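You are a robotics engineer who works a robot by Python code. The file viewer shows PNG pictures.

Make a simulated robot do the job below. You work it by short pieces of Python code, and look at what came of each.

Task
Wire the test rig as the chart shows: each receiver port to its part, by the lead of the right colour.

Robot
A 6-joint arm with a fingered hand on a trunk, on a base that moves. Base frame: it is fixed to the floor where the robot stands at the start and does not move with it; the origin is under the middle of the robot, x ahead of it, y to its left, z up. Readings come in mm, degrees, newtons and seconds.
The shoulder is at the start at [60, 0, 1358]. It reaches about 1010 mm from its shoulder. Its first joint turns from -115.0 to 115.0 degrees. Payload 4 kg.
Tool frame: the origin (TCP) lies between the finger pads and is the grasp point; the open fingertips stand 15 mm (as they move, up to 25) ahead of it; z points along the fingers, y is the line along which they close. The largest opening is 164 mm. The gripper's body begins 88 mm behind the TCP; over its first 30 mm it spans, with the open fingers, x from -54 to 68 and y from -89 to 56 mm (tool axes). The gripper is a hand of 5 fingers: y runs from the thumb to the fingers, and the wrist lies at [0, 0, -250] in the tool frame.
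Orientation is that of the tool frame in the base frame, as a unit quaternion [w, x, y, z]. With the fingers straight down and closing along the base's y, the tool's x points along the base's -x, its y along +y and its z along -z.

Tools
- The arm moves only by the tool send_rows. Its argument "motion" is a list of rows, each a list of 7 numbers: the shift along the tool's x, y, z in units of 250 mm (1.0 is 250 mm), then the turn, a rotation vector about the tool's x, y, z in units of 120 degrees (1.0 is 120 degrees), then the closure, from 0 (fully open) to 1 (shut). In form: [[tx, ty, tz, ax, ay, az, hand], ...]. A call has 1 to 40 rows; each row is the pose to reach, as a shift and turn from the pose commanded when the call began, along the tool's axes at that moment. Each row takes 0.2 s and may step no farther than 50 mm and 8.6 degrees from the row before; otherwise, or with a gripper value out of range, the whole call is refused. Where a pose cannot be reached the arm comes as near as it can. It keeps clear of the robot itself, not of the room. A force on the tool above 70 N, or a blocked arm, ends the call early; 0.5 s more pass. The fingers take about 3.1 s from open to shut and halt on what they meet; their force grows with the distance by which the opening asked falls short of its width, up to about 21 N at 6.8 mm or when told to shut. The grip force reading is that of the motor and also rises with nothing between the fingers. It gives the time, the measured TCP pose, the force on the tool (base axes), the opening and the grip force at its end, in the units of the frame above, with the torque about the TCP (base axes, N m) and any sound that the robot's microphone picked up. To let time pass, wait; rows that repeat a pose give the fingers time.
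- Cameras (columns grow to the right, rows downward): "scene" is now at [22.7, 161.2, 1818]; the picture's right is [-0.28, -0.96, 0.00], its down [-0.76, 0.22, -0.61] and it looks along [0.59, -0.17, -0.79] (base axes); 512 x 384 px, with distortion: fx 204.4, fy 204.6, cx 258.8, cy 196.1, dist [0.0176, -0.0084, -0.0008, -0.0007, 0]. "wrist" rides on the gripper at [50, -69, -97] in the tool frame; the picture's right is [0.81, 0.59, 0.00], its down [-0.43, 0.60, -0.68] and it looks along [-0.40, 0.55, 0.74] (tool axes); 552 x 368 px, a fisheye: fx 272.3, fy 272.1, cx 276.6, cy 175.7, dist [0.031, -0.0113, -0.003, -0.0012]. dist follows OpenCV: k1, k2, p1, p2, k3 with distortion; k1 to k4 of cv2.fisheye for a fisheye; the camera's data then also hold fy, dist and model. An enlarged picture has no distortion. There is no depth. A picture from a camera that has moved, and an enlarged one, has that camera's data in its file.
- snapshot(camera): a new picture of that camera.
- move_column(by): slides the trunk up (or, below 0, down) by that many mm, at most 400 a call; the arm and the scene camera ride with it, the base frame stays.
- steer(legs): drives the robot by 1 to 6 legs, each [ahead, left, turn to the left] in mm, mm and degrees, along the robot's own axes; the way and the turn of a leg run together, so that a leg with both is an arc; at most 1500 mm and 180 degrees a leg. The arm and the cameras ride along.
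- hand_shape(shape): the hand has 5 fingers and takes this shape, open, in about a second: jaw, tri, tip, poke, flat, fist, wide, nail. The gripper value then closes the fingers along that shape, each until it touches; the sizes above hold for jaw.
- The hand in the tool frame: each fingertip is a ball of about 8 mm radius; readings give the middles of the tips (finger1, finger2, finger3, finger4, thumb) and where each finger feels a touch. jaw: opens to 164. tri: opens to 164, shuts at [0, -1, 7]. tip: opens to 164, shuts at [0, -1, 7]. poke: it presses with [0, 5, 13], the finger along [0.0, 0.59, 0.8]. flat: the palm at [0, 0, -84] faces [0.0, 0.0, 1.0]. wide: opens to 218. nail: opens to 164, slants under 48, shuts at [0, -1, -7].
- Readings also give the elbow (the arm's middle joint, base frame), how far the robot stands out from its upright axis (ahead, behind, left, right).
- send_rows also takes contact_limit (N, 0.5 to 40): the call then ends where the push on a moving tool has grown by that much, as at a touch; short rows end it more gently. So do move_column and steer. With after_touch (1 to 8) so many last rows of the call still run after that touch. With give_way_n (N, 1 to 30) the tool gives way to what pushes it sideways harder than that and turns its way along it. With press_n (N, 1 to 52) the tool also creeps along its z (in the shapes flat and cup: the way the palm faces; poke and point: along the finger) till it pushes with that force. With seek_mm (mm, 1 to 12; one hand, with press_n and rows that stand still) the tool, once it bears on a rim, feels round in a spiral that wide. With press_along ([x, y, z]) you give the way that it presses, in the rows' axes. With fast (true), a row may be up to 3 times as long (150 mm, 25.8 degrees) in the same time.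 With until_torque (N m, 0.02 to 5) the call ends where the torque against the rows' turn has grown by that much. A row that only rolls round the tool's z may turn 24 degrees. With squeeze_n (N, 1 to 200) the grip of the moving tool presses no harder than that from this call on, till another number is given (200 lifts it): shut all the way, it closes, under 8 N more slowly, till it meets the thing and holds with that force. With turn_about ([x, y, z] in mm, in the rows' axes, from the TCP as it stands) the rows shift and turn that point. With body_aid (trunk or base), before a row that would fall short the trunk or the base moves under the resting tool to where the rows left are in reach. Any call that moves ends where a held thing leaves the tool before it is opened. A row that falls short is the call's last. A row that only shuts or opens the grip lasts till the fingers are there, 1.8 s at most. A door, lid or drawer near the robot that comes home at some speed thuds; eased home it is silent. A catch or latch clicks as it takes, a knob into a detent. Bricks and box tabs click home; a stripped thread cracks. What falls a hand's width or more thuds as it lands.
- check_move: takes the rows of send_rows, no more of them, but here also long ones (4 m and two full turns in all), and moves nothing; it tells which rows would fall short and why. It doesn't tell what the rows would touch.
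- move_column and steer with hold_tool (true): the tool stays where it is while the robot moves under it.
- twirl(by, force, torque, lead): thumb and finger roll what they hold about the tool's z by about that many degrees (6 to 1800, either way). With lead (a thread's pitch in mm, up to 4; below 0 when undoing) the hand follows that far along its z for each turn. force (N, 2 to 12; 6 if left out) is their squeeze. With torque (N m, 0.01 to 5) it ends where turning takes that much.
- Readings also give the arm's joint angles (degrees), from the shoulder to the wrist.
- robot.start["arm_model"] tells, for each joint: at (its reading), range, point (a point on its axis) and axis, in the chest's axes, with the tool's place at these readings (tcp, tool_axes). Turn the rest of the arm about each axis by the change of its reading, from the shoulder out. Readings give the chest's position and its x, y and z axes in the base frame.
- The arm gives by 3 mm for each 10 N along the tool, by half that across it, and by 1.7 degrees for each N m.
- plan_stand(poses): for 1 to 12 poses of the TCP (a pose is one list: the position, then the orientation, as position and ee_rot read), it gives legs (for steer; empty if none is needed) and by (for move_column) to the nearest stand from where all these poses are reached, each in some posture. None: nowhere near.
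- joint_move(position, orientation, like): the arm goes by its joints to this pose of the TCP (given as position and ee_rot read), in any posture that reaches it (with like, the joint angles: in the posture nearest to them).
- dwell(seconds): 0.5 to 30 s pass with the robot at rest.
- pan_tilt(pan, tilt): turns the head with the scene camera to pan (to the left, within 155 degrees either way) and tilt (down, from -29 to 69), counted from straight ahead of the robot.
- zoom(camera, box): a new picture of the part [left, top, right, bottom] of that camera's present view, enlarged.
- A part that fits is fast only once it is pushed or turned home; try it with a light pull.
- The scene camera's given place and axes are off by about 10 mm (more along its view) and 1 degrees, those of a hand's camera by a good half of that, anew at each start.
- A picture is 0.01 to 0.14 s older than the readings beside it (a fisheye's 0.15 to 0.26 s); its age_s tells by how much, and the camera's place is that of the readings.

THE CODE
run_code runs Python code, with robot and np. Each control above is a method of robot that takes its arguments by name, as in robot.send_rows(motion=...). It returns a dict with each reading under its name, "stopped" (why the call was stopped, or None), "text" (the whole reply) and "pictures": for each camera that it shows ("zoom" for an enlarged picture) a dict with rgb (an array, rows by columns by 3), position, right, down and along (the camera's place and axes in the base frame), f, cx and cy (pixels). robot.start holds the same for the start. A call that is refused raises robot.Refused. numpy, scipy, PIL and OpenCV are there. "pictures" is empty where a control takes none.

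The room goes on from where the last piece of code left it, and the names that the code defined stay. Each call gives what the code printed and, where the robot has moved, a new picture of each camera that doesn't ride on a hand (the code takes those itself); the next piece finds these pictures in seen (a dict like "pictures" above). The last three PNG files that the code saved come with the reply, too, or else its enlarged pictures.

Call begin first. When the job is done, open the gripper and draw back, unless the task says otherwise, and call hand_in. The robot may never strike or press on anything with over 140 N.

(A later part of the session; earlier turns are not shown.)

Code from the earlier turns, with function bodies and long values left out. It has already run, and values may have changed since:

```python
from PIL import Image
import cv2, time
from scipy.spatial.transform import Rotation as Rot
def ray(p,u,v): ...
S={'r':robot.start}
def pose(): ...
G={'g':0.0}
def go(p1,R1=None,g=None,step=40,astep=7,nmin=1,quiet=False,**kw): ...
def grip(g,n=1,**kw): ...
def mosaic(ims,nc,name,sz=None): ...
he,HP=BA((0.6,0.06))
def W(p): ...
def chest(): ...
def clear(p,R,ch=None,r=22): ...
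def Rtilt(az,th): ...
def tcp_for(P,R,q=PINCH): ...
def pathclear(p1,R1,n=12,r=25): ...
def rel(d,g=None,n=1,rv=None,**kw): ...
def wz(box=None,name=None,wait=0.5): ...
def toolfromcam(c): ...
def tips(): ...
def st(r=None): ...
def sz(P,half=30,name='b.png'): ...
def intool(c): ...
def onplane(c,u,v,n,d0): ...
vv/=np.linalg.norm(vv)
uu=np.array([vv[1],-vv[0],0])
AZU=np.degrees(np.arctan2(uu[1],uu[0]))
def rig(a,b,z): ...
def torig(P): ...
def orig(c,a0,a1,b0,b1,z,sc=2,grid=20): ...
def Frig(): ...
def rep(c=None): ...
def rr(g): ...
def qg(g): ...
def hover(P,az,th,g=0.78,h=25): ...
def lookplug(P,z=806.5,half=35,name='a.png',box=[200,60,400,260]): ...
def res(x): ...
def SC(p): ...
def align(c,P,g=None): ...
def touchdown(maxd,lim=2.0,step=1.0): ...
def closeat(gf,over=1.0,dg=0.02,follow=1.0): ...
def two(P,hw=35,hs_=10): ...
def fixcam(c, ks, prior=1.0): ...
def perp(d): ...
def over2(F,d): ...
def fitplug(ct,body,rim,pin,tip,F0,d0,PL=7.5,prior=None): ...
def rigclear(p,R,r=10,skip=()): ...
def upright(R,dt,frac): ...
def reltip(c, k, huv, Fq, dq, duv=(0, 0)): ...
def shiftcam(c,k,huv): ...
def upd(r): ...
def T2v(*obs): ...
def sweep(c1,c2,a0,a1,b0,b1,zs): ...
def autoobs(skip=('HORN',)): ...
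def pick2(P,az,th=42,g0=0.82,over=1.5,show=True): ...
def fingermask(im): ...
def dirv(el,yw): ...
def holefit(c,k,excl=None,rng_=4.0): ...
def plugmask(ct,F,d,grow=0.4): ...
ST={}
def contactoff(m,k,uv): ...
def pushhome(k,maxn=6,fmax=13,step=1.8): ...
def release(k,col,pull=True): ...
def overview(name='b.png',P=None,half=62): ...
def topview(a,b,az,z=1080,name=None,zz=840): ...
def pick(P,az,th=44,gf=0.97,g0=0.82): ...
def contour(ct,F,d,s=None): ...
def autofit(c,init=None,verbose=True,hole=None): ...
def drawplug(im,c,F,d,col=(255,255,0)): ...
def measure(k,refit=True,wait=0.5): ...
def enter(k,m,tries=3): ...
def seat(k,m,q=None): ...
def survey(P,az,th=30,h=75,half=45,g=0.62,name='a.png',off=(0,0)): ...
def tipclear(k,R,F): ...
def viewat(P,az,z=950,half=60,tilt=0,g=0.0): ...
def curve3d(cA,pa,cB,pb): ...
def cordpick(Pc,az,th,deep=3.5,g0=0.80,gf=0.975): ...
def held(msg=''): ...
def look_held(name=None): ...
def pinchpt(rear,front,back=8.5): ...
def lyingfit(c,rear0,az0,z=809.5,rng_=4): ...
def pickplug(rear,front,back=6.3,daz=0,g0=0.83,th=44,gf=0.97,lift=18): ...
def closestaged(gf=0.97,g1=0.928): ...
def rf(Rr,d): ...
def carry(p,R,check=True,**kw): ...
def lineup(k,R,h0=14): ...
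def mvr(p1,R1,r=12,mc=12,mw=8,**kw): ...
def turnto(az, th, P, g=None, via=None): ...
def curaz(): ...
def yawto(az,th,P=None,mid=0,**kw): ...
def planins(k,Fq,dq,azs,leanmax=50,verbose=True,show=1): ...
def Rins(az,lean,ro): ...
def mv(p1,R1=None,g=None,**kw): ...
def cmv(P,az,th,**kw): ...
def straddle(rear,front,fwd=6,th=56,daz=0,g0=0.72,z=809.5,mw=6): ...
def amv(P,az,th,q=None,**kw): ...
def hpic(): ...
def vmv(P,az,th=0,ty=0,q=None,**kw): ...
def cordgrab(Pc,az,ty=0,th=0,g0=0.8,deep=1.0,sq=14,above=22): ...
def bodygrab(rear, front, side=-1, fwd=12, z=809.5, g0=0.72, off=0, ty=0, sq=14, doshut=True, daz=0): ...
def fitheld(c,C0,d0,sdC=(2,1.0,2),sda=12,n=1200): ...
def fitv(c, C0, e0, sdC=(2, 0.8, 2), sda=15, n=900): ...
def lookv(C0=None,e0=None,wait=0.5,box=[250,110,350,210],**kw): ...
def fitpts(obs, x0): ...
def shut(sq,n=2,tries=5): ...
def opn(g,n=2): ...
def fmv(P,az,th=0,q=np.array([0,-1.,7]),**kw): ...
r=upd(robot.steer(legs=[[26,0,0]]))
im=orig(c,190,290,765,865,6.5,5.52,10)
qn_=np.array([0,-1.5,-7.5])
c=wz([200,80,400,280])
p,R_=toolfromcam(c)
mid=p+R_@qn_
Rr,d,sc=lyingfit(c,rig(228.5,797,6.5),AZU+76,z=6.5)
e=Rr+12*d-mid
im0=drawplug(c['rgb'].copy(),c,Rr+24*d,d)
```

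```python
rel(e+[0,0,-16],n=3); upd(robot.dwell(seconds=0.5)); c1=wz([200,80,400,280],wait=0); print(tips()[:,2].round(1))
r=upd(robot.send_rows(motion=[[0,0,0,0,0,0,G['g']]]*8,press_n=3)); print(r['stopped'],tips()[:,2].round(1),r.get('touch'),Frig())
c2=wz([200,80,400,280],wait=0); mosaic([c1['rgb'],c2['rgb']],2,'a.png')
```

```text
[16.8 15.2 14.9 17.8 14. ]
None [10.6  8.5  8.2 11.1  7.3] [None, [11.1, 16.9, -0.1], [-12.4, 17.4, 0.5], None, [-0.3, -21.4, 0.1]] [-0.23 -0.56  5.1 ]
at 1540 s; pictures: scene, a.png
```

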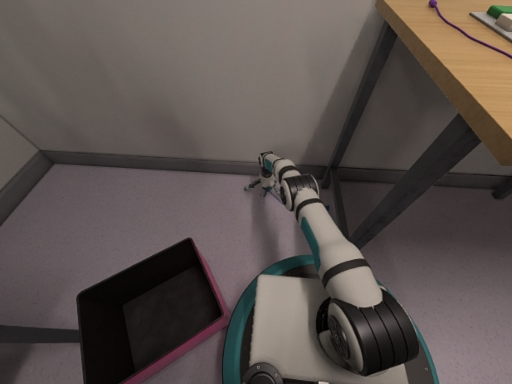

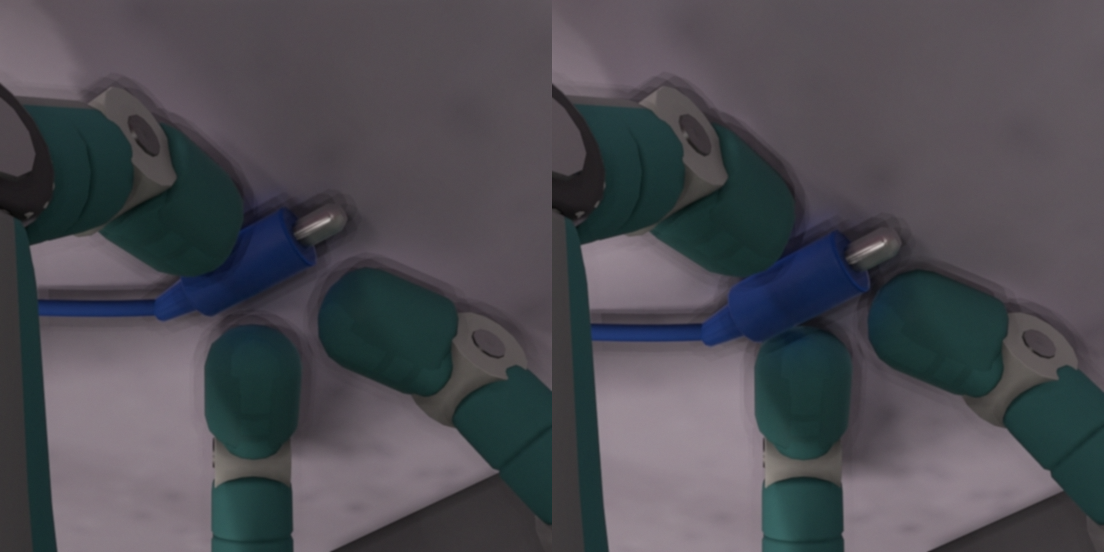

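```python
G['g']=1.0
for i in range(4):
    r=upd(robot.send_rows(motion=[[0,0,0,0,0,0,1.0]]*3,press_n=3,squeeze_n=5)); held(); print(r['stopped'],r.get('touch'),Frig())
    if r['finger_force']>3.5: break
c1=wz([220,110,380,270],wait=0)
r=rel([0,0,24],n=3); held(); print(r['stopped'],r.get('touch'),r['fingertips']); c2=wz([220,110,380,270])
upd(robot.send_rows(motion=[[0,0,0,0,0,0,1.0]]*3,squeeze_n=10)); held(); print(S['r'].get('touch'),S['r']['fingertips']); c3=wz([220,110,380,270])
mosaic([c1['rgb'],c2['rgb'],c3['rgb']],3,'a.png')
```

```text
gap 12.0 ff 5.2 f2 [ 7.8 10.6 -8.7] f3 [-8.9 10.9 -7.7]
None [None, [7.4, 5.9, -6.4], [-7.4, 6.8, -5.2], None, [0.4, -8.5, -5.1]] [ 0.08 -0.53  1.2 ]
 gap 12.1 ff 5.2 f2 [ 7.8 10.6 -8.7] f3 [-8.9 10.9 -7.7]
None [None, [6.8, 4.9, -7.5], [-7.7, 4.4, -6.5], None, [-0.5, -6.6, -7.0]] [[93.4, -29.9, 3.2], [7.8, 10.6, -8.7], [-8.9, 10.9, -7.7], [-94.0, -31.0, 3.7], [-0.4, -13.1, -8.3]]
 gap 10.6 ff 9.8 f2 [ 7.3 10.6 -7.7] f3 [-8.9 10.9 -7.7]
[None, [7.1, 5.0, -7.0], [-7.8, 5.6, -6.9], None, [0.3, -7.6, -6.7]] [[88.9, -28.9, 5.5], [7.3, 10.6, -7.7], [-8.9, 10.9, -7.7], [-90.1, -29.0, 4.9], [-0.4, -13.1, -8.3]]
at 1544 s; pictures: scene, a.png
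```

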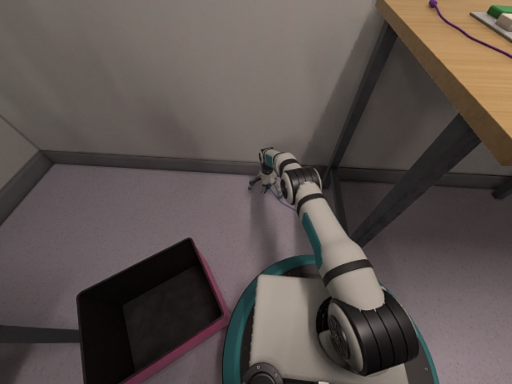

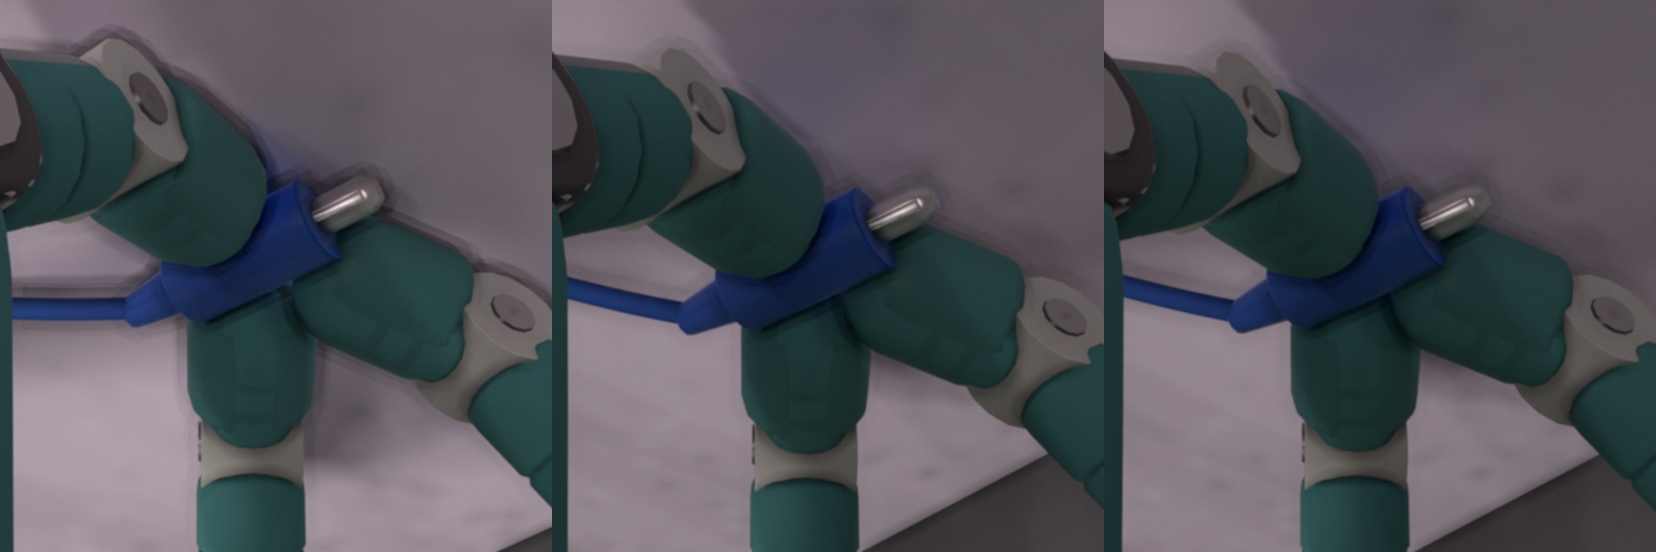

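```python
def chk(): 
    held(); print(S['r'].get('touch')); assert S['r']['finger_gap']>7
fmv(rig(170,790,200),175,q=qn_); chk()
r=upd(robot.steer(legs=[[-28,0,0]])); print(r['stopped'],torig(chest()[0])); chk()
r=upd(robot.move_column(by=400)); print(r['stopped'],torig(pose()[0])); chk()
c1=wz([220,110,380,270]); Image.fromarray(c1['rgb']).save('a.png')
```

```text
gap 10.6 ff 10.2 f2 [ 7.2 10.9 -8.1] f3 [-8.9 10.9 -7.7]
[None, [6.6, 4.8, -7.2], [-8.3, 4.3, -6.2], None, [0.0, -7.8, -7.3]]
None [-521.83  592.13  505.3 ]
 gap 10.6 ff 9.9 f2 [ 7.2 10.9 -8.1] f3 [-8.9 10.9 -7.7]
[None, [7.1, 5.5, -6.5], [-8.4, 5.4, -7.2], None, [-0.4, -7.7, -7.0]]
None [143.42 791.17 590.  ]
 gap 10.9 ff 10.2 f2 [ 7.7  9.4 -8.3] f3 [-8.5 10.  -7.8]
[None, [7.7, 5.0, -6.5], [-8.2, 4.8, -6.7], None, [0.0, -7.0, -8.3]]
at 1553 s; pictures: scene, a.png
```

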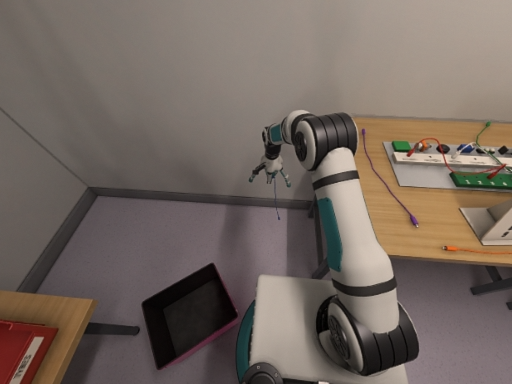

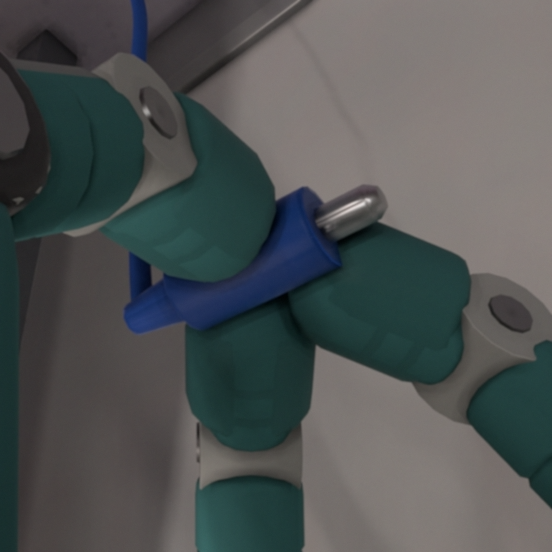

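```python
r=upd(robot.move_column(by=400)); chk(); r=upd(robot.move_column(by=110)); chk()
fmv(rig(190,720,1255),180,q=qn_); chk(); print(clear(*pose(),r=60))
r=upd(robot.steer(legs=[[0,-410,0],[65,0,0]])); print(r['stopped'],torig(chest()[0]),torig(pose()[0])); chk()
upd(robot.pan_tilt(pan=-5,tilt=60)); overview(P=rig(230,250,950),half=80)
```

```text
gap 11.0 ff 10.0 f2 [ 7.7  9.4 -8.3] f3 [-8.5 10.  -7.8]
[None, [7.8, 5.2, -7.0], [-8.3, 5.5, -7.3], None, [0.1, -7.6, -6.8]]
 gap 11.0 ff 9.3 f2 [ 7.7  9.4 -8.3] f3 [-8.5 10.  -7.8]
[None, [8.1, 5.2, -6.2], [-8.5, 5.2, -6.1], None, [-0.2, -7.7, -6.5]]
 gap 11.0 ff 10.1 f2 [ 7.7  9.4 -8.3] f3 [-8.5 10.  -7.8]
[None, [8.7, 4.9, -7.5], [-8.3, 4.8, -6.9], None, [-0.1, -7.3, -6.6]]
{'q': array([-12.,  46.,  68.,  -0.,  65.,  11.]), 'm': 15.6, 'chart': 532.0, 'wall': 79.0, 'table': 433.9}
None [-462.99  177.85 1415.4 ] [ 249.95  287.68 1248.6 ]
 gap 10.8 ff 9.9 f2 [ 7.7  9.4 -8.3] f3 [-8.5 10.  -7.8]
[None, [8.5, 5.5, -6.6], [-7.2, 5.4, -6.7], None, [-0.5, -7.9, -7.0]]
at 1570 s; pictures: scene, b.png
```

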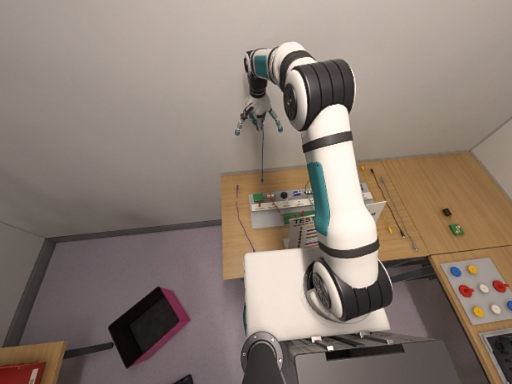

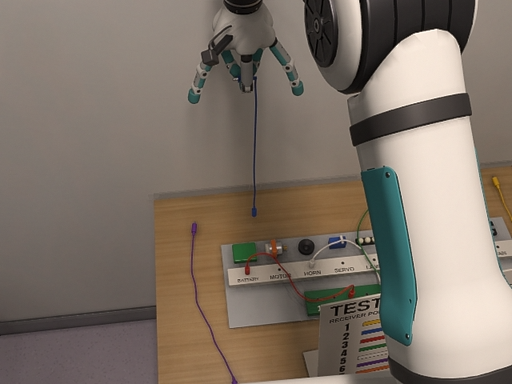

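```python
fmv(rig(262,55,1245),180,q=qn_); upd(robot.dwell(seconds=1.5)); chk()
for b,z in ((58,1212),(85,1185),(140,1145)): fmv(rig(264,b,z),180,q=qn_,step=15)
r=upd(robot.move_column(by=-100,hold_tool=True))
for b,z in ((215,1090),(300,1010),(375,920),(420,850),(432,830)): fmv(rig(272,b,z),180,q=qn_,step=25)
chk(); upd(robot.dwell(seconds=0.5)); overview(P=rig(230,250,820),half=62); print(tips()[:,2].round(0),torig(tips()[4]))
```

```text
gap 10.9 ff 9.8 f2 [ 7.7  9.4 -8.3] f3 [-8.5 10.  -7.8]
[None, [7.9, 4.7, -7.5], [-8.4, 4.9, -7.2], None, [-0.5, -7.4, -6.9]]
Traceback (most recent call last):
  File "code238", line 2, in <module>
    for b,z in ((58,1212),(85,1185),(140,1145)): fmv(rig(264,b,z),180,q=qn_,step=15)
                                                 ~~~^^^^^^^^^^^^^^^^^^^^^^^^^^^^^^^^
  File "code231", line 3, in fmv
    R=Rtilt(AZU+az,th); p=np.array(P)-R@q; c=pathclear(p,R,r=60); assert c and c['m']>2 and c['wall']>5,c
                                                                         ^^^^^^^^^^^^^^^^^^^^^^^^^^^^^^
AssertionError: {'m': 15.6, 'chart': 315.0, 'wall': 5.0, 'table': 389.5}
at 1575 s; pictures: scene
```

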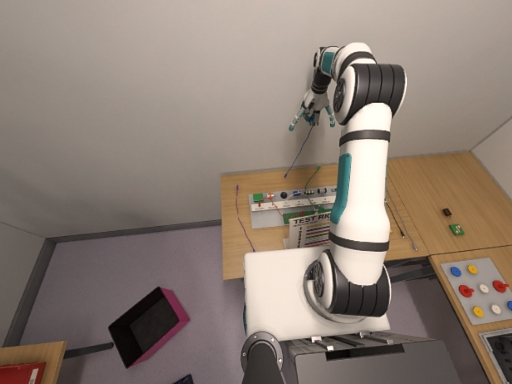

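```python
def fmv(P,az,th=0,q=np.array([0,-1.,7]),r=20,**kw):
    R=Rtilt(AZU+az,th); p=np.array(P)-R@q; c=pathclear(p,R,r=r); assert c and c['m']>2 and c['wall']>5 and c['chart']>15,c
    r_=go(p,R,quiet=True,**kw); assert np.linalg.norm(pose()[0]-p)<18,r_['text'][:400]; return r_
ims=[]
for dt in (6,0.5,0.5):
    upd(robot.dwell(seconds=dt)); ims.append(cv2.resize(overview(P=rig(260,55,1000),half=70)['rgb'],(552,552)))
chk(); mosaic(ims,3,'a.png')
```

```text
gap 11.0 ff 9.8 f2 [ 7.7  9.4 -8.3] f3 [-8.5 10.  -7.8]
[None, [7.9, 5.0, -7.6], [-8.4, 5.3, -7.0], None, [-0.3, -6.6, -7.3]]
at 1585 s; pictures: scene, b.png, a.png
```

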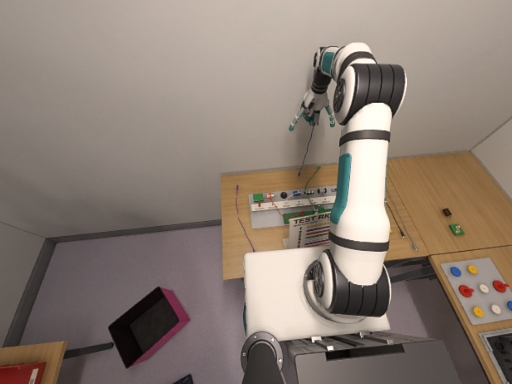

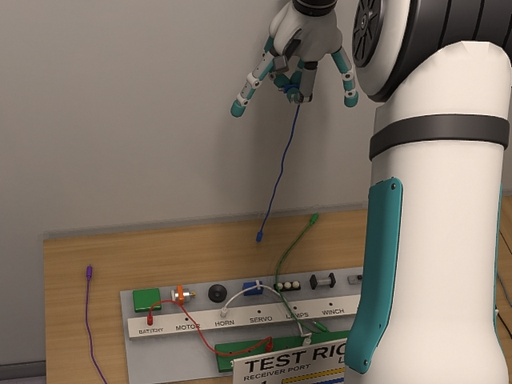

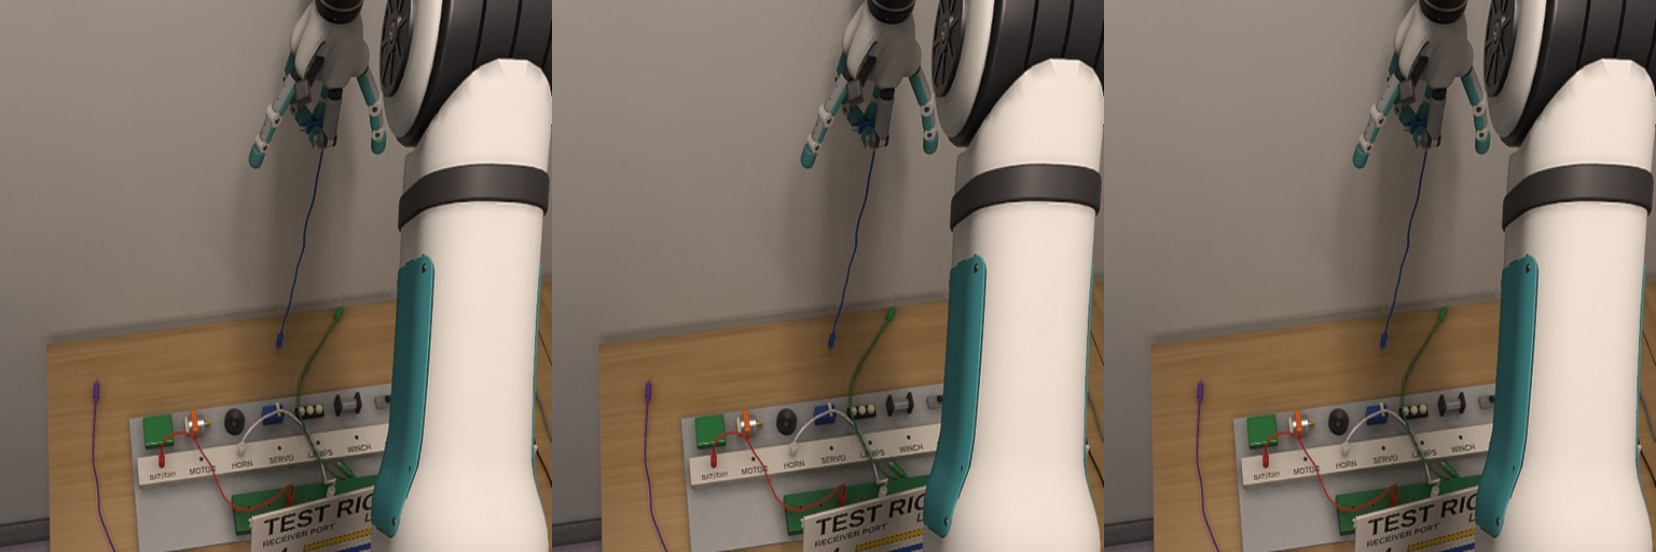

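```python
c=overview(P=rig(260,55,1000),half=70); o,r_=ray(c,258,241); 
for z in (810,830,850,870): print(z,torig(o+r_*(z-o[2])/r_[2]).round(0))
for b,z in ((58,1212),(85,1185),(140,1145)): fmv(rig(264,b,z),180,q=qn_,step=12)
r=upd(robot.move_column(by=-100,hold_tool=True)); ims=[cv2.resize(overview(P=rig(230,150,900),half=62)['rgb'],(552,552))]
for b,z in ((215,1090),(300,1010),(375,920),(420,850),(432,830)): fmv(rig(272,b,z),180,q=qn_,step=22)
chk(); upd(robot.dwell(seconds=0.5)); overview(P=rig(230,250,820),half=62); print(tips()[:,2].round(0),torig(tips()[4]))
```

```text
810 [275.  35. 810.]
830 [261.  41. 830.]
850 [247.  47. 850.]
870 [233.  53. 870.]
Traceback (most recent call last):
  File "code240", line 5, in <module>
    for b,z in ((215,1090),(300,1010),(375,920),(420,850),(432,830)): fmv(rig(272,b,z),180,q=qn_,step=22)
                                                                      ~~~^^^^^^^^^^^^^^^^^^^^^^^^^^^^^^^^
  File "code239", line 2, in fmv
    R=Rtilt(AZU+az,th); p=np.array(P)-R@q; c=pathclear(p,R,r=r); assert c and c['m']>2 and c['wall']>5 and c['chart']>15,c
                                                                        ^^^^^^^^^^^^^^^^^^^^^^^^^^^^^^^^^^^^^^^^^^^^^^^^
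AssertionError: None
at 1598 s; pictures: scene, b.png
```

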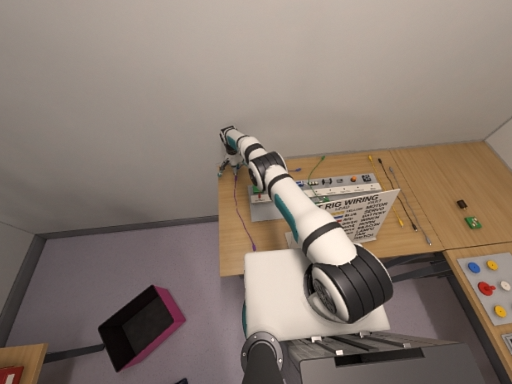

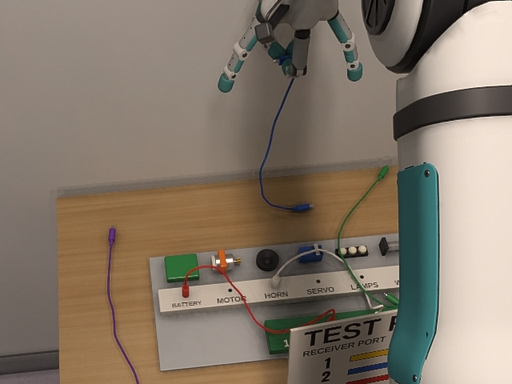

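```python
r=upd(robot.move_column(by=-70,hold_tool=True)); r=upd(robot.steer(legs=[[12,0,0]],hold_tool=True)); print(torig(chest()[0]))
fmv(rig(275,434,832),180,q=qn_); chk(); upd(robot.dwell(seconds=0.5)); print(torig(tips()).round(0))
r=rel([0,0,-10],n=4,contact_limit=3); print(r['stopped'],tips()[:,2].round(0))
opn(0.8,3); r=rel([0,0,-4],n=2,contact_limit=3); rel([0,0,50],n=4); overview(P=rig(230,250,820),half=62)
c=wz([200,20,400,220]); Image.fromarray(c['rgb']).save('a.png')
```

```text
[-448.47  177.21 1244.  ]
 gap 10.5 ff 10.0 f2 [ 7.8 10.7 -8.2] f3 [-8.   9.9 -7.5]
[None, [8.4, 6.0, -7.2], [-8.9, 3.9, -7.2], None, [0.3, -7.5, -6.9]]
[[246. 523. 820.]
 [285. 442. 834.]
 [284. 426. 833.]
 [245. 344. 821.]
 [261. 435. 833.]]
None [810. 824. 823. 811. 823.]
at 1611 s; pictures: scene, b.png, a.png
```

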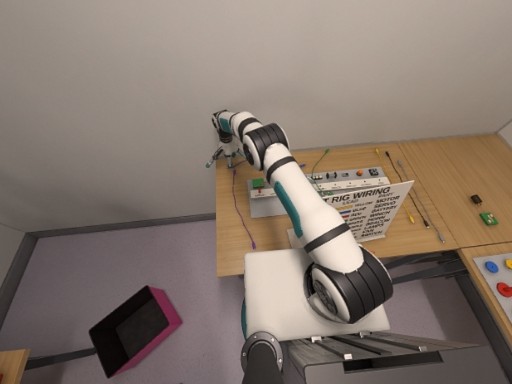

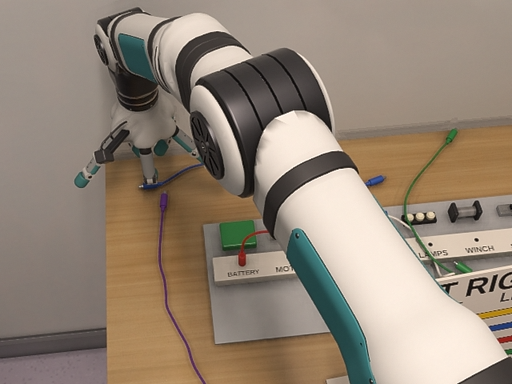

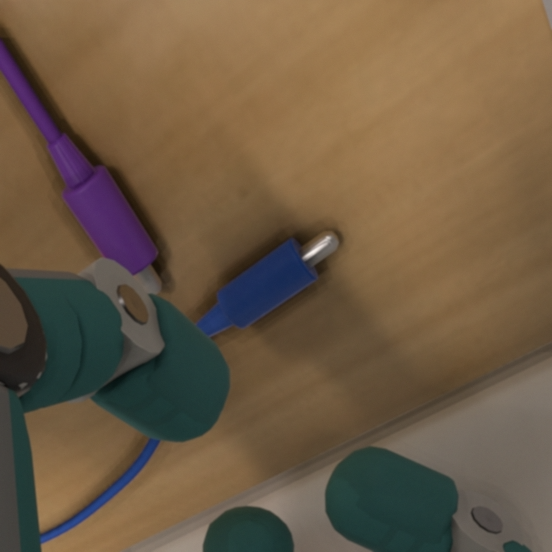

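```python
fmv(rig(215,330,1000),180,r=90); upd(robot.hand_shape(shape='jaw')); G['g']=0.0
yawto(-90,10,rig(200,220,1060))
c=topview(170,200,-80,z=1100)
im=orig(c,-60,360,-100,500,812,2.0,20); Image.fromarray(im).save('a.png')
```

```text
Traceback (most recent call last):
  File "code242", line 1, in <module>
    fmv(rig(215,330,1000),180,r=90); upd(robot.hand_shape(shape='jaw')); G['g']=0.0
    ~~~^^^^^^^^^^^^^^^^^^^^^^^^^^^^
  File "code239", line 2, in fmv
    R=Rtilt(AZU+az,th); p=np.array(P)-R@q; c=pathclear(p,R,r=r); assert c and c['m']>2 and c['wall']>5 and c['chart']>15,c
                                                                        ^^^^^^^^^^^^^^^^^^^^^^^^^^^^^^^^^^^^^^^^^^^^^^^^
AssertionError: {'m': 23.1, 'chart': 121.0, 'wall': -30.0, 'table': 44.7}
at 1611 s; pictures: none, as the robot has not moved
```

```python
fmv(rig(215,330,1000),180,r=25); upd(robot.hand_shape(shape='jaw')); G['g']=0.0
yawto(-90,10,rig(200,220,1060))
c=topview(170,200,-80,z=1100)
im=orig(c,-60,360,-100,500,812,2.0,20); Image.fromarray(im).save('a.png')
```

```text
at 1620 s; pictures: scene, a.png
```

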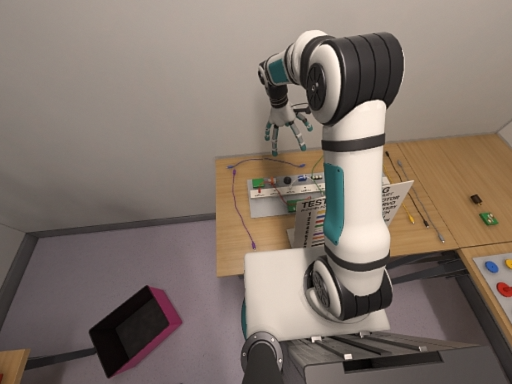

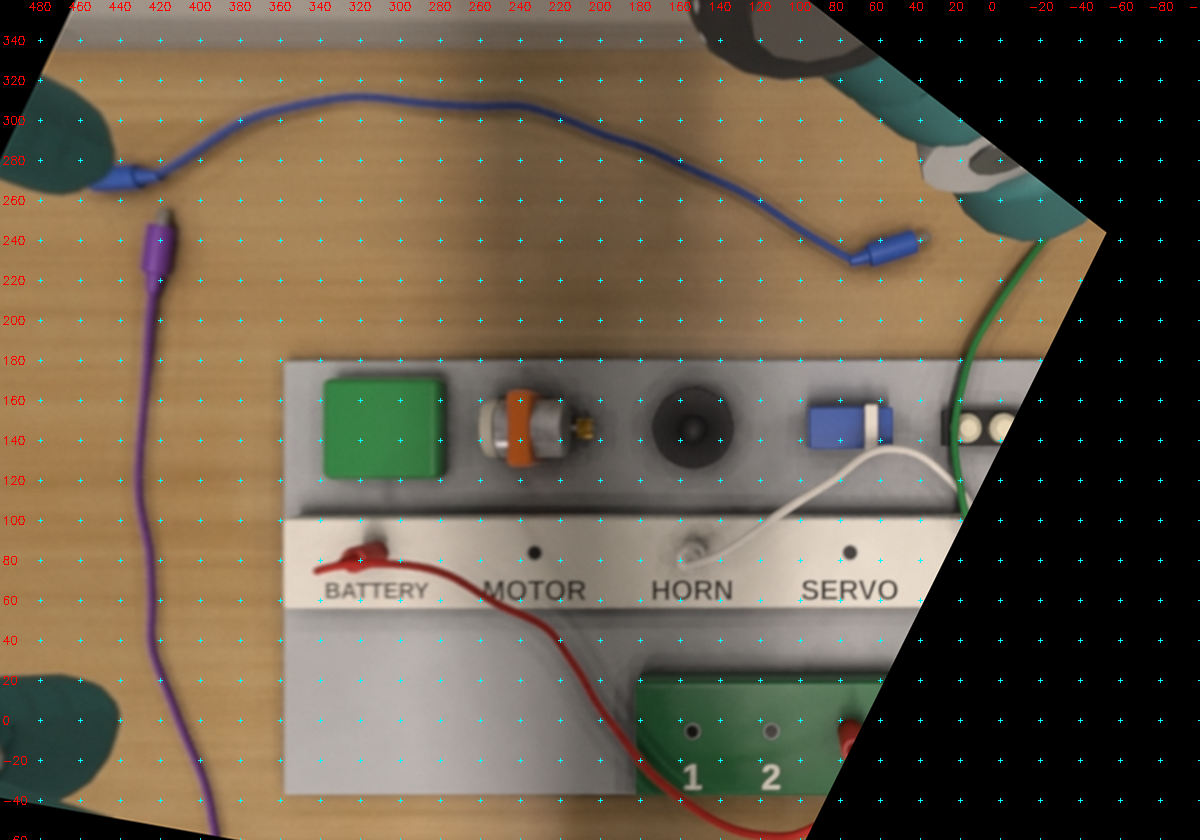

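```python
def fly(wps,step=28,astep=7,r=12):
    p0,R0=pose(); P=[(p0,R0)]+[(np.array(p,float),R) for p,R in wps]; rows=[]; ql=None
    for (pa,Ra),(pb,Rb) in zip(P[:-1],P[1:]):
        rv=Rot.from_matrix(Ra.T@Rb).as_rotvec(); n=int(max(1,np.ceil(np.linalg.norm(pb-pa)/step),np.ceil(np.degrees(np.linalg.norm(rv))/astep)))
        for i in range(1,n+1):
            p=pa+(pb-pa)*i/n; R=Ra@Rot.from_rotvec(rv*i/n).as_matrix(); c=clear(p,R,r=r)
            if c is None or c['m']<1 or c['chart']<12 or c['wall']<6 or c['table']<-3 or (ql is not None and (abs(c['q'][5]-ql[5])>60 or abs(c['q'][3]-ql[3])>60)): raise RuntimeError(f'unsafe {torig(p)} {c} {ql}')
            ql=c['q']; rows.append([*map(float,R0.T@(p-p0)/250),*map(float,np.degrees(Rot.from_matrix(R0.T@R).as_rotvec())/120),float(G['g'])])
    assert len(rows)<=40,len(rows)
    r_=upd(robot.send_rows(motion=rows)); e=np.linalg.norm(pose()[0]-P[-1][0])
    if r_['stopped'] or e>15: print('STOP',r_['stopped'],round(e),torig(pose()[0]))
    return r_['stopped'] is None and e<=15
F0=np.array([0,-15.5,29.]); d0=dirv(39,0)
RS=planins('SERVO',F0,d0,[-70,-50,-58,-80,-90,-100],show=6)
for az in (-72,-82):
    R=Rtilt(AZU+az,44); p=tcp_for(rig(230.6,69.7,809.5),R,qg(0.83)); print(clear(p,R),rigclear(p,R,22))
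```

```text
SERVO cost,az,lean,roll,tilt,m,chart,rig [  0.4 -90.   50.    0.    1.    9.7  85.    8.6] ((8.6, 'rail', 24), array([  31.,   66.,   85.,   44.,   68., -154.]))
SERVO cost,az,lean,roll,tilt,m,chart,rig [   0.6 -100.    50.     0.     1.    15.5   64.     8.6] ((8.6, 'rail', 24), array([  33.,   63.,   92.,   52.,   63., -155.]))
SERVO cost,az,lean,roll,tilt,m,chart,rig [  2.3 -80.   47.    4.    5.7   9.1 102.    9.3] ((9.3, 'rail', 24), array([  29.,   66.,   83.,   39.,   69., -159.]))
SERVO cost,az,lean,roll,tilt,m,chart,rig [  5.6 -70.   41.    0.   10.    8.3 134.   10.7] ((10.7, 'rail', 24), array([  24.,   65.,   80.,   29.,   69., -155.]))
SERVO cost,az,lean,roll,tilt,m,chart,rig [  8.7 -58.   38.    4.   13.6   8.5 146.   11.2] ((11.2, 'rail', 24), array([  22.,   65.,   80.,   25.,   69., -163.]))
SERVO cost,az,lean,roll,tilt,m,chart,rig [ 14.3 -50.   38.    4.   13.6   5.3 156.   11.2] ((11.2, 'rail', 24), array([  21.,   66.,   76.,   21.,   72., -166.]))
{'q': array([ -7.,  68.,  82., -72.,  45., -42.]), 'm': 35.6, 'chart': 141.0, 'wall': 68.0, 'table': 0.8} [(10.8, 'plate', 9), (17.3, 'horn', 9), (18.7, 'servo', 9)]
{'q': array([ -7.,  71.,  75., -62.,  52., -45.]), 'm': 28.9, 'chart': 129.0, 'wall': 65.0, 'table': 0.8} [(13.0, 'plate', 9), (19.1, 'horn', 9), (24.8, 'servo', 3)]
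at 1620 s; pictures: none, as the robot has not moved
```

```python
grip(0.66,6); c=survey(rig(236,53,809.5),-76,g=0.62,th=36)
```

```text
at 1627 s; pictures: scene, a.png
```

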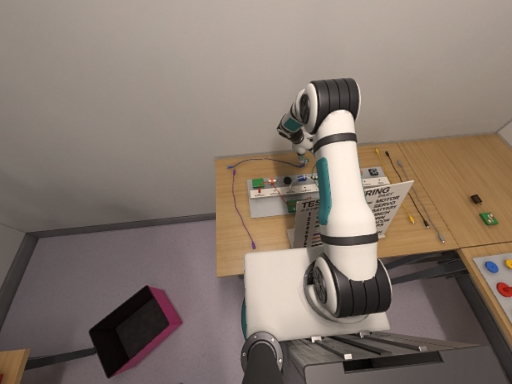

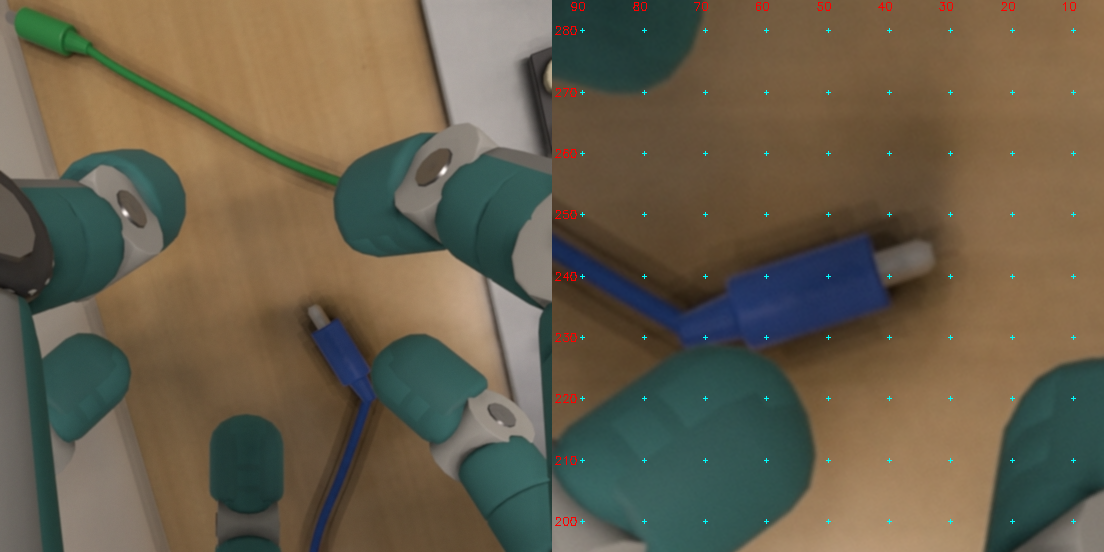

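```python
pickplug((233.8,64.5),(241,41.5),back=5.7,daz=-3,lift=14)
```

```text
pinch [232.1   69.94 809.5 ] az -72.6 {'q': array([ -8.,  70.,  79., -68.,  48., -43.]), 'm': 33.0, 'chart': 133.0, 'wall': 73.0, 'table': -0.1} [(13.1, 'plate', 9), (15.1, 'horn', 10), (25.0, 'servo', 3)]
touch True [809.6  811.33] None
again True [809.81 809.58] None
fit score 31 along -2.8 lateral -1.1 az -73 mid z 810.1
fit score 29 along -3.0 lateral -1.4 az -73 mid z 809.6
fit score 30 along -2.7 lateral -0.6 az -73 mid z 809.6
stage1 gap 12.5 ff 0.1 f2 [ 8.4 10.4  6.1] f3 [-7.7 10.7  5.2]
tips z [811.33 810.43] [None, None, [-4.1, 11.1, 11.3], None, None] [0.22, 0.61, 1.25]
[-0.16, 0.42, -0.13] [[7.9, -3.4, 4.0], [8.2, 8.3, 5.0], [-7.5, 6.6, 5.4], [-7.5, -3.5, 2.7], [0.4, -9.5, 5.4]] None
closed gap 10.1 ff 16.7 f2 [8.2 8.3 5. ] f3 [-7.5  6.6  5.4]
fit [ 1.51  7.74  7.65 26.27  0.75] inl 35 gap 10.3 ff 17.0 f2 [8.2 8.3 5. ] f3 [-5.3  6.7  5.5]
F [  1.9  -19.16  20.93] [[7.9, -3.4, 4.0], [8.2, 8.3, 5.0], [-5.3, 6.7, 5.5], [-7.5, -3.5, 2.7], [0.4, -9.5, 5.4]]
at 1650 s; pictures: scene, a.png
```

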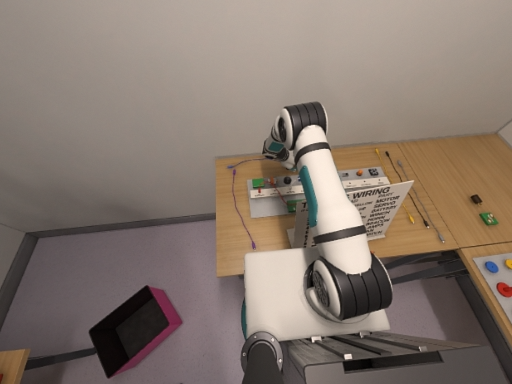

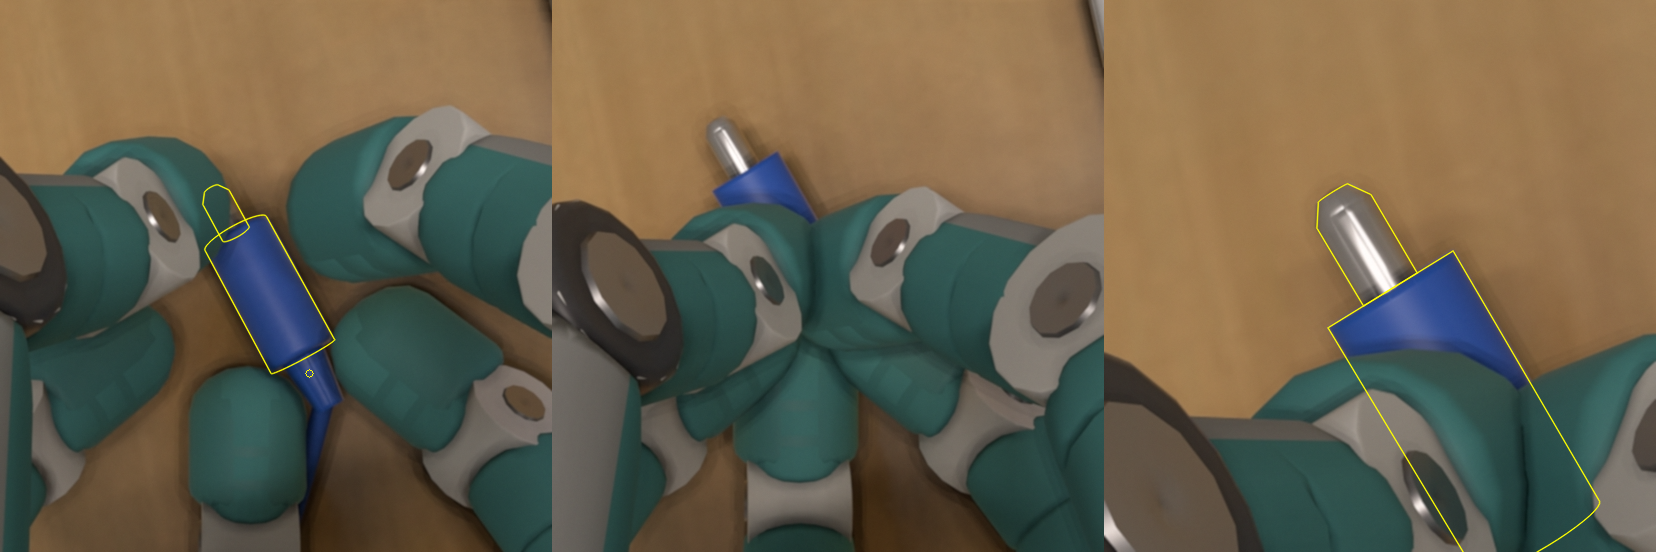

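```python
RS=planins('SERVO',ST['F'],ST['d'],[-90,-100,-110],leanmax=54,show=3)
def hover(k,R,h): return HP[k]+[0,0,h]-R@(ST['F']+9*ST['d'])
def lineup2(k):
    F0=ST['F'].copy(); m=measure(k); held()
    if ST['inl']<20 or np.linalg.norm(ST['F']-F0)>8 or m['hs']<30:
        Image.fromarray(m['im']).save('a.png'); raise RuntimeError('doubtful fit')
    rel(-m['tip']+[0,0,4],n=3); m2=measure(k); mosaic([m['im'],m2['im']],2,'a.png'); return m2
ok=fly([(rig(225,70,875),Rtilt(AZU-80,20)),(rig(140,66,915),Rtilt(AZU-90,-25)),(hover('SERVO',RS,45),RS),(hover('SERVO',RS,14),RS)])
assert ok
m=lineup2('SERVO')
```

```text
SERVO cost,az,lean,roll,tilt,m,chart,rig [   7.8 -100.    54.     0.     9.8   12.2   58.     5.8] ((5.8, 'rail', 24), array([  33.,   66.,   90.,   53.,   66., -156.]))
SERVO cost,az,lean,roll,tilt,m,chart,rig [  7.9 -90.   54.    4.   10.2   8.1  74.    5.9] ((5.9, 'rail', 24), array([  32.,   68.,   85.,   48.,   70., -160.]))
SERVO cost,az,lean,roll,tilt,m,chart,rig [  12.6 -110.    54.    -4.    10.8   15.9   44.     2.1] ((2.1, 'plug5', 34), array([  34.,   64.,   94.,   60.,   63., -152.]))
tip [-0.59 -0.62 16.03] neck [ 0.92  5.94 54.45] face_z 24.9 x [ 2.07  6.98  6.83 26.02  0.43] inl 26 hole 78 sh 1.3 F [ 0.07 -1.04  0.5 ]
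 gap 10.2 ff 17.0 f2 [7.4 7.8 4.6] f3 [-5.3  6.7  5.5]
tip [-3.47 -4.15  5.54] neck [-2.07  2.45 43.95] face_z 14.4 x [ 2.15  6.95  6.52 26.05  0.37] inl 28 hole 53 sh 1.3 F [0.07 0.29 0.3 ]
at 1659 s; pictures: scene, a.png
```

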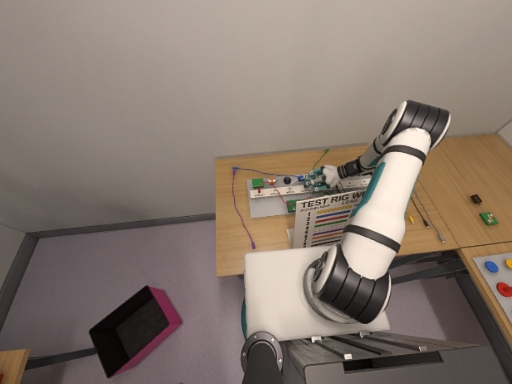

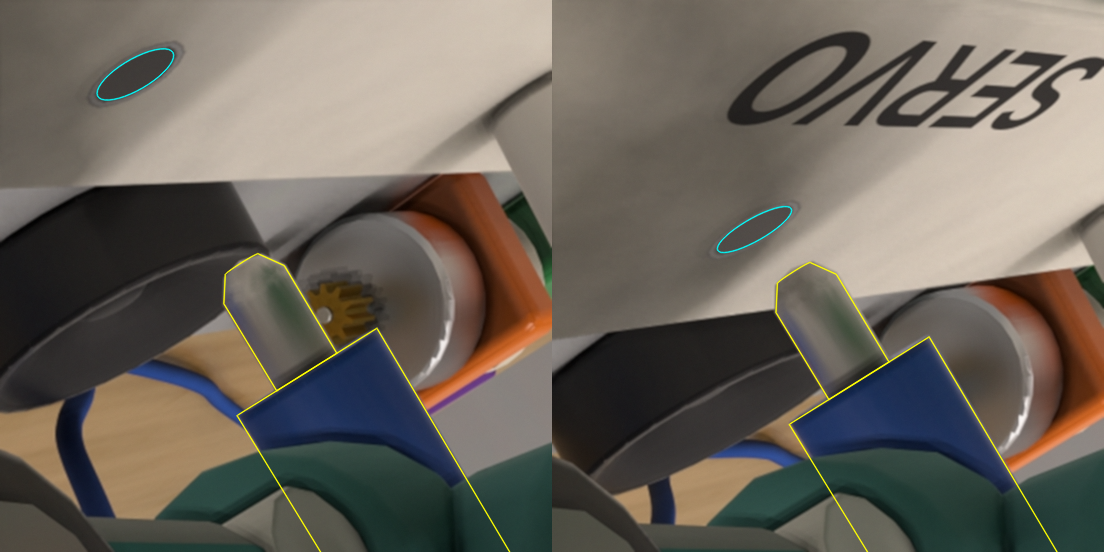

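```python
m=enter('SERVO',m,tries=2); print(m['ray'])
```

```text
tip [-1.39 -1.64  1.27] neck [ 0.25  4.78 39.7 ] face_z 10.1 x [ 2.03  6.78  6.19 26.16  0.68] inl 29 hole 47 sh 0.5 F [ 0.   0.  -0.1]
tip [-1.03 -2.27  0.1 ] neck [-0.65  3.12 38.72] face_z 9.0 x [ 2.22  6.94  6.36 28.23 -0.8 ] inl 30 hole 28 sh 0.3 F [-1.15 -2.81  1.5 ]
contact tip [ 0.3   0.37 -0.58] bias 3.0
tip [0.42 2.34 2.58] neck [ 1.59  8.28 41.1 ] face_z 11.5 x [ 1.5   7.5   7.64 26.94  0.22] inl 21 hole 55 sh 1.4 F [ 0.61 -0.04 -0.5 ]
tip [-0.38  0.14  0.98] neck [ 1.35  6.57 39.4 ] face_z 9.8 x [ 1.68  7.08  6.93 26.19  0.85] inl 28 hole 53 sh 1.0 F [-0.43 -0.11 -0.4 ]
contact tip [-0.28  0.47  0.87] bias 0.44133906693619096
[ 0.27  0.93 -0.24]
at 1667 s; pictures: scene, a.png
```

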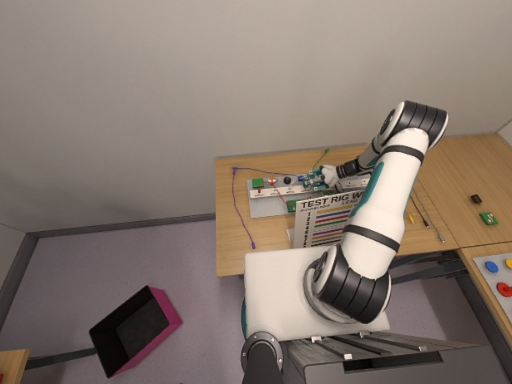

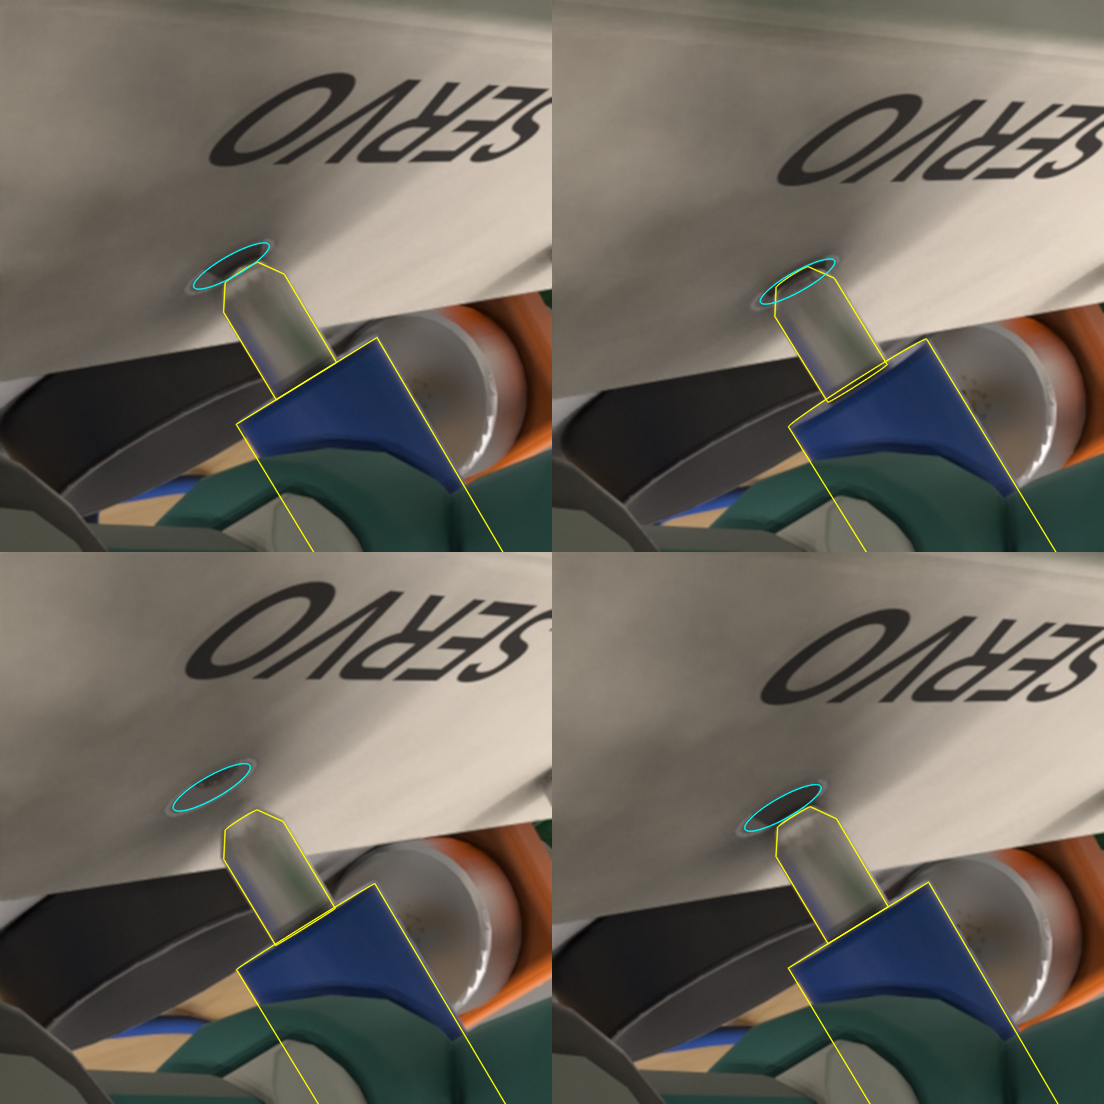

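```python
B3=np.array([uu,vv,[0,0,1]])
def mF(): return B3@np.array(S['r']['mean force'])
def enter2(k,m=None,maxit=7):
    ims=[]; m=m or measure(k); f0=None
    for it in range(maxit):
        t=m['tip']; f=mF(); 
        if t[2]>2.0: d=np.array([-t[0],-t[1],-(t[2]-0.8)]); f0=f
        else:
            df=f-(f0 if f0 is not None else 0); lat=np.hypot(df[0],df[1])
            if t[2]<-1.5 and np.hypot(t[0],t[1])<3.5: break
            if df[2]>1.6 and t[2]>-1.5:
                if lat>0.45*df[2]: d=B3.T@np.array([df[0]/lat,df[1]/lat,0])*1.3; ST['bias']+=float(-d@m['ray'])
                else:
                    db=float(np.clip(t[2]/-m['ray'][2],-3,3)); ST['bias']+=db; t=t+m['ray']*db; d=np.array([-t[0],-t[1],1.5])
                    if np.hypot(t[0],t[1])<0.8: break
            else: d=np.array([-t[0]*0.7,-t[1]*0.7,-1.6])
        rel(d,n=2); m=measure(k); ims.append(m['im']); print('   tip',B3@m['tip'],'meanF',mF(),'bias',round(ST['bias'],1))
        if ST['inl']<18: break
    mosaic(ims[-4:] or [m['im']],2,'a.png'); return m
ST['bias']=1.0; m=enter2('SERVO',maxit=4); held()
```

```text
tip [1.11 0.3  3.1 ] neck [ 2.95  8.01 41.28] face_z 11.9 x [ 1.45  7.85  8.47 24.23  0.67] inl 24 hole 59 sh 1.7 F [0.7  0.35 0.3 ]
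tip [-1.35 -2.53  1.3 ] neck [ 1.16  5.5  39.38] face_z 10.1 x [ 1.35  7.48  7.82 23.5   1.57] inl 25 hole 46 sh 1.2 F [-0.07 -0.29 -0.8 ]
   tip [-0.88 -1.67  1.06] meanF [-0.08 -0.45 -0.29] bias 1.0
tip [-0.74 -0.88  0.8 ] neck [ 0.58  5.73 39.21] face_z 9.7 x [ 1.92  7.06  6.61 26.05  0.27] inl 24 hole 49 sh 1.2 F [-1.13 -0.46  1.7 ]
   tip [-0.26 -0.03  0.57] meanF [-0.2  -0.84  2.98] bias 1.0
tip [-0.65 -1.4   0.41] neck [-0.34  4.8  38.91] face_z 9.3 x [ 1.93  7.    7.42 26.93 -1.14] inl 34 hole 38 sh 1.1 F [ 0.32 -0.38  0.8 ]
   tip [ 0.97  1.53 -0.39] meanF [-0.01 -1.35 -0.06] bias 3.4
tip [-0.96 -2.21 -0.25] neck [-1.04  3.44 38.34] face_z 8.7 x [ 2.23  6.83  7.05 27.69 -1.51] inl 31 hole 22 sh 0.5 F [0.81 0.84 0.8 ]
   tip [ 0.66  0.73 -1.02] meanF [-0.09  0.77  1.08] bias 3.4
 gap 10.1 ff 16.3 f2 [7.4 7.8 4.6] f3 [-6.1  7.8  6.2]
at 1672 s; pictures: scene, a.png
```

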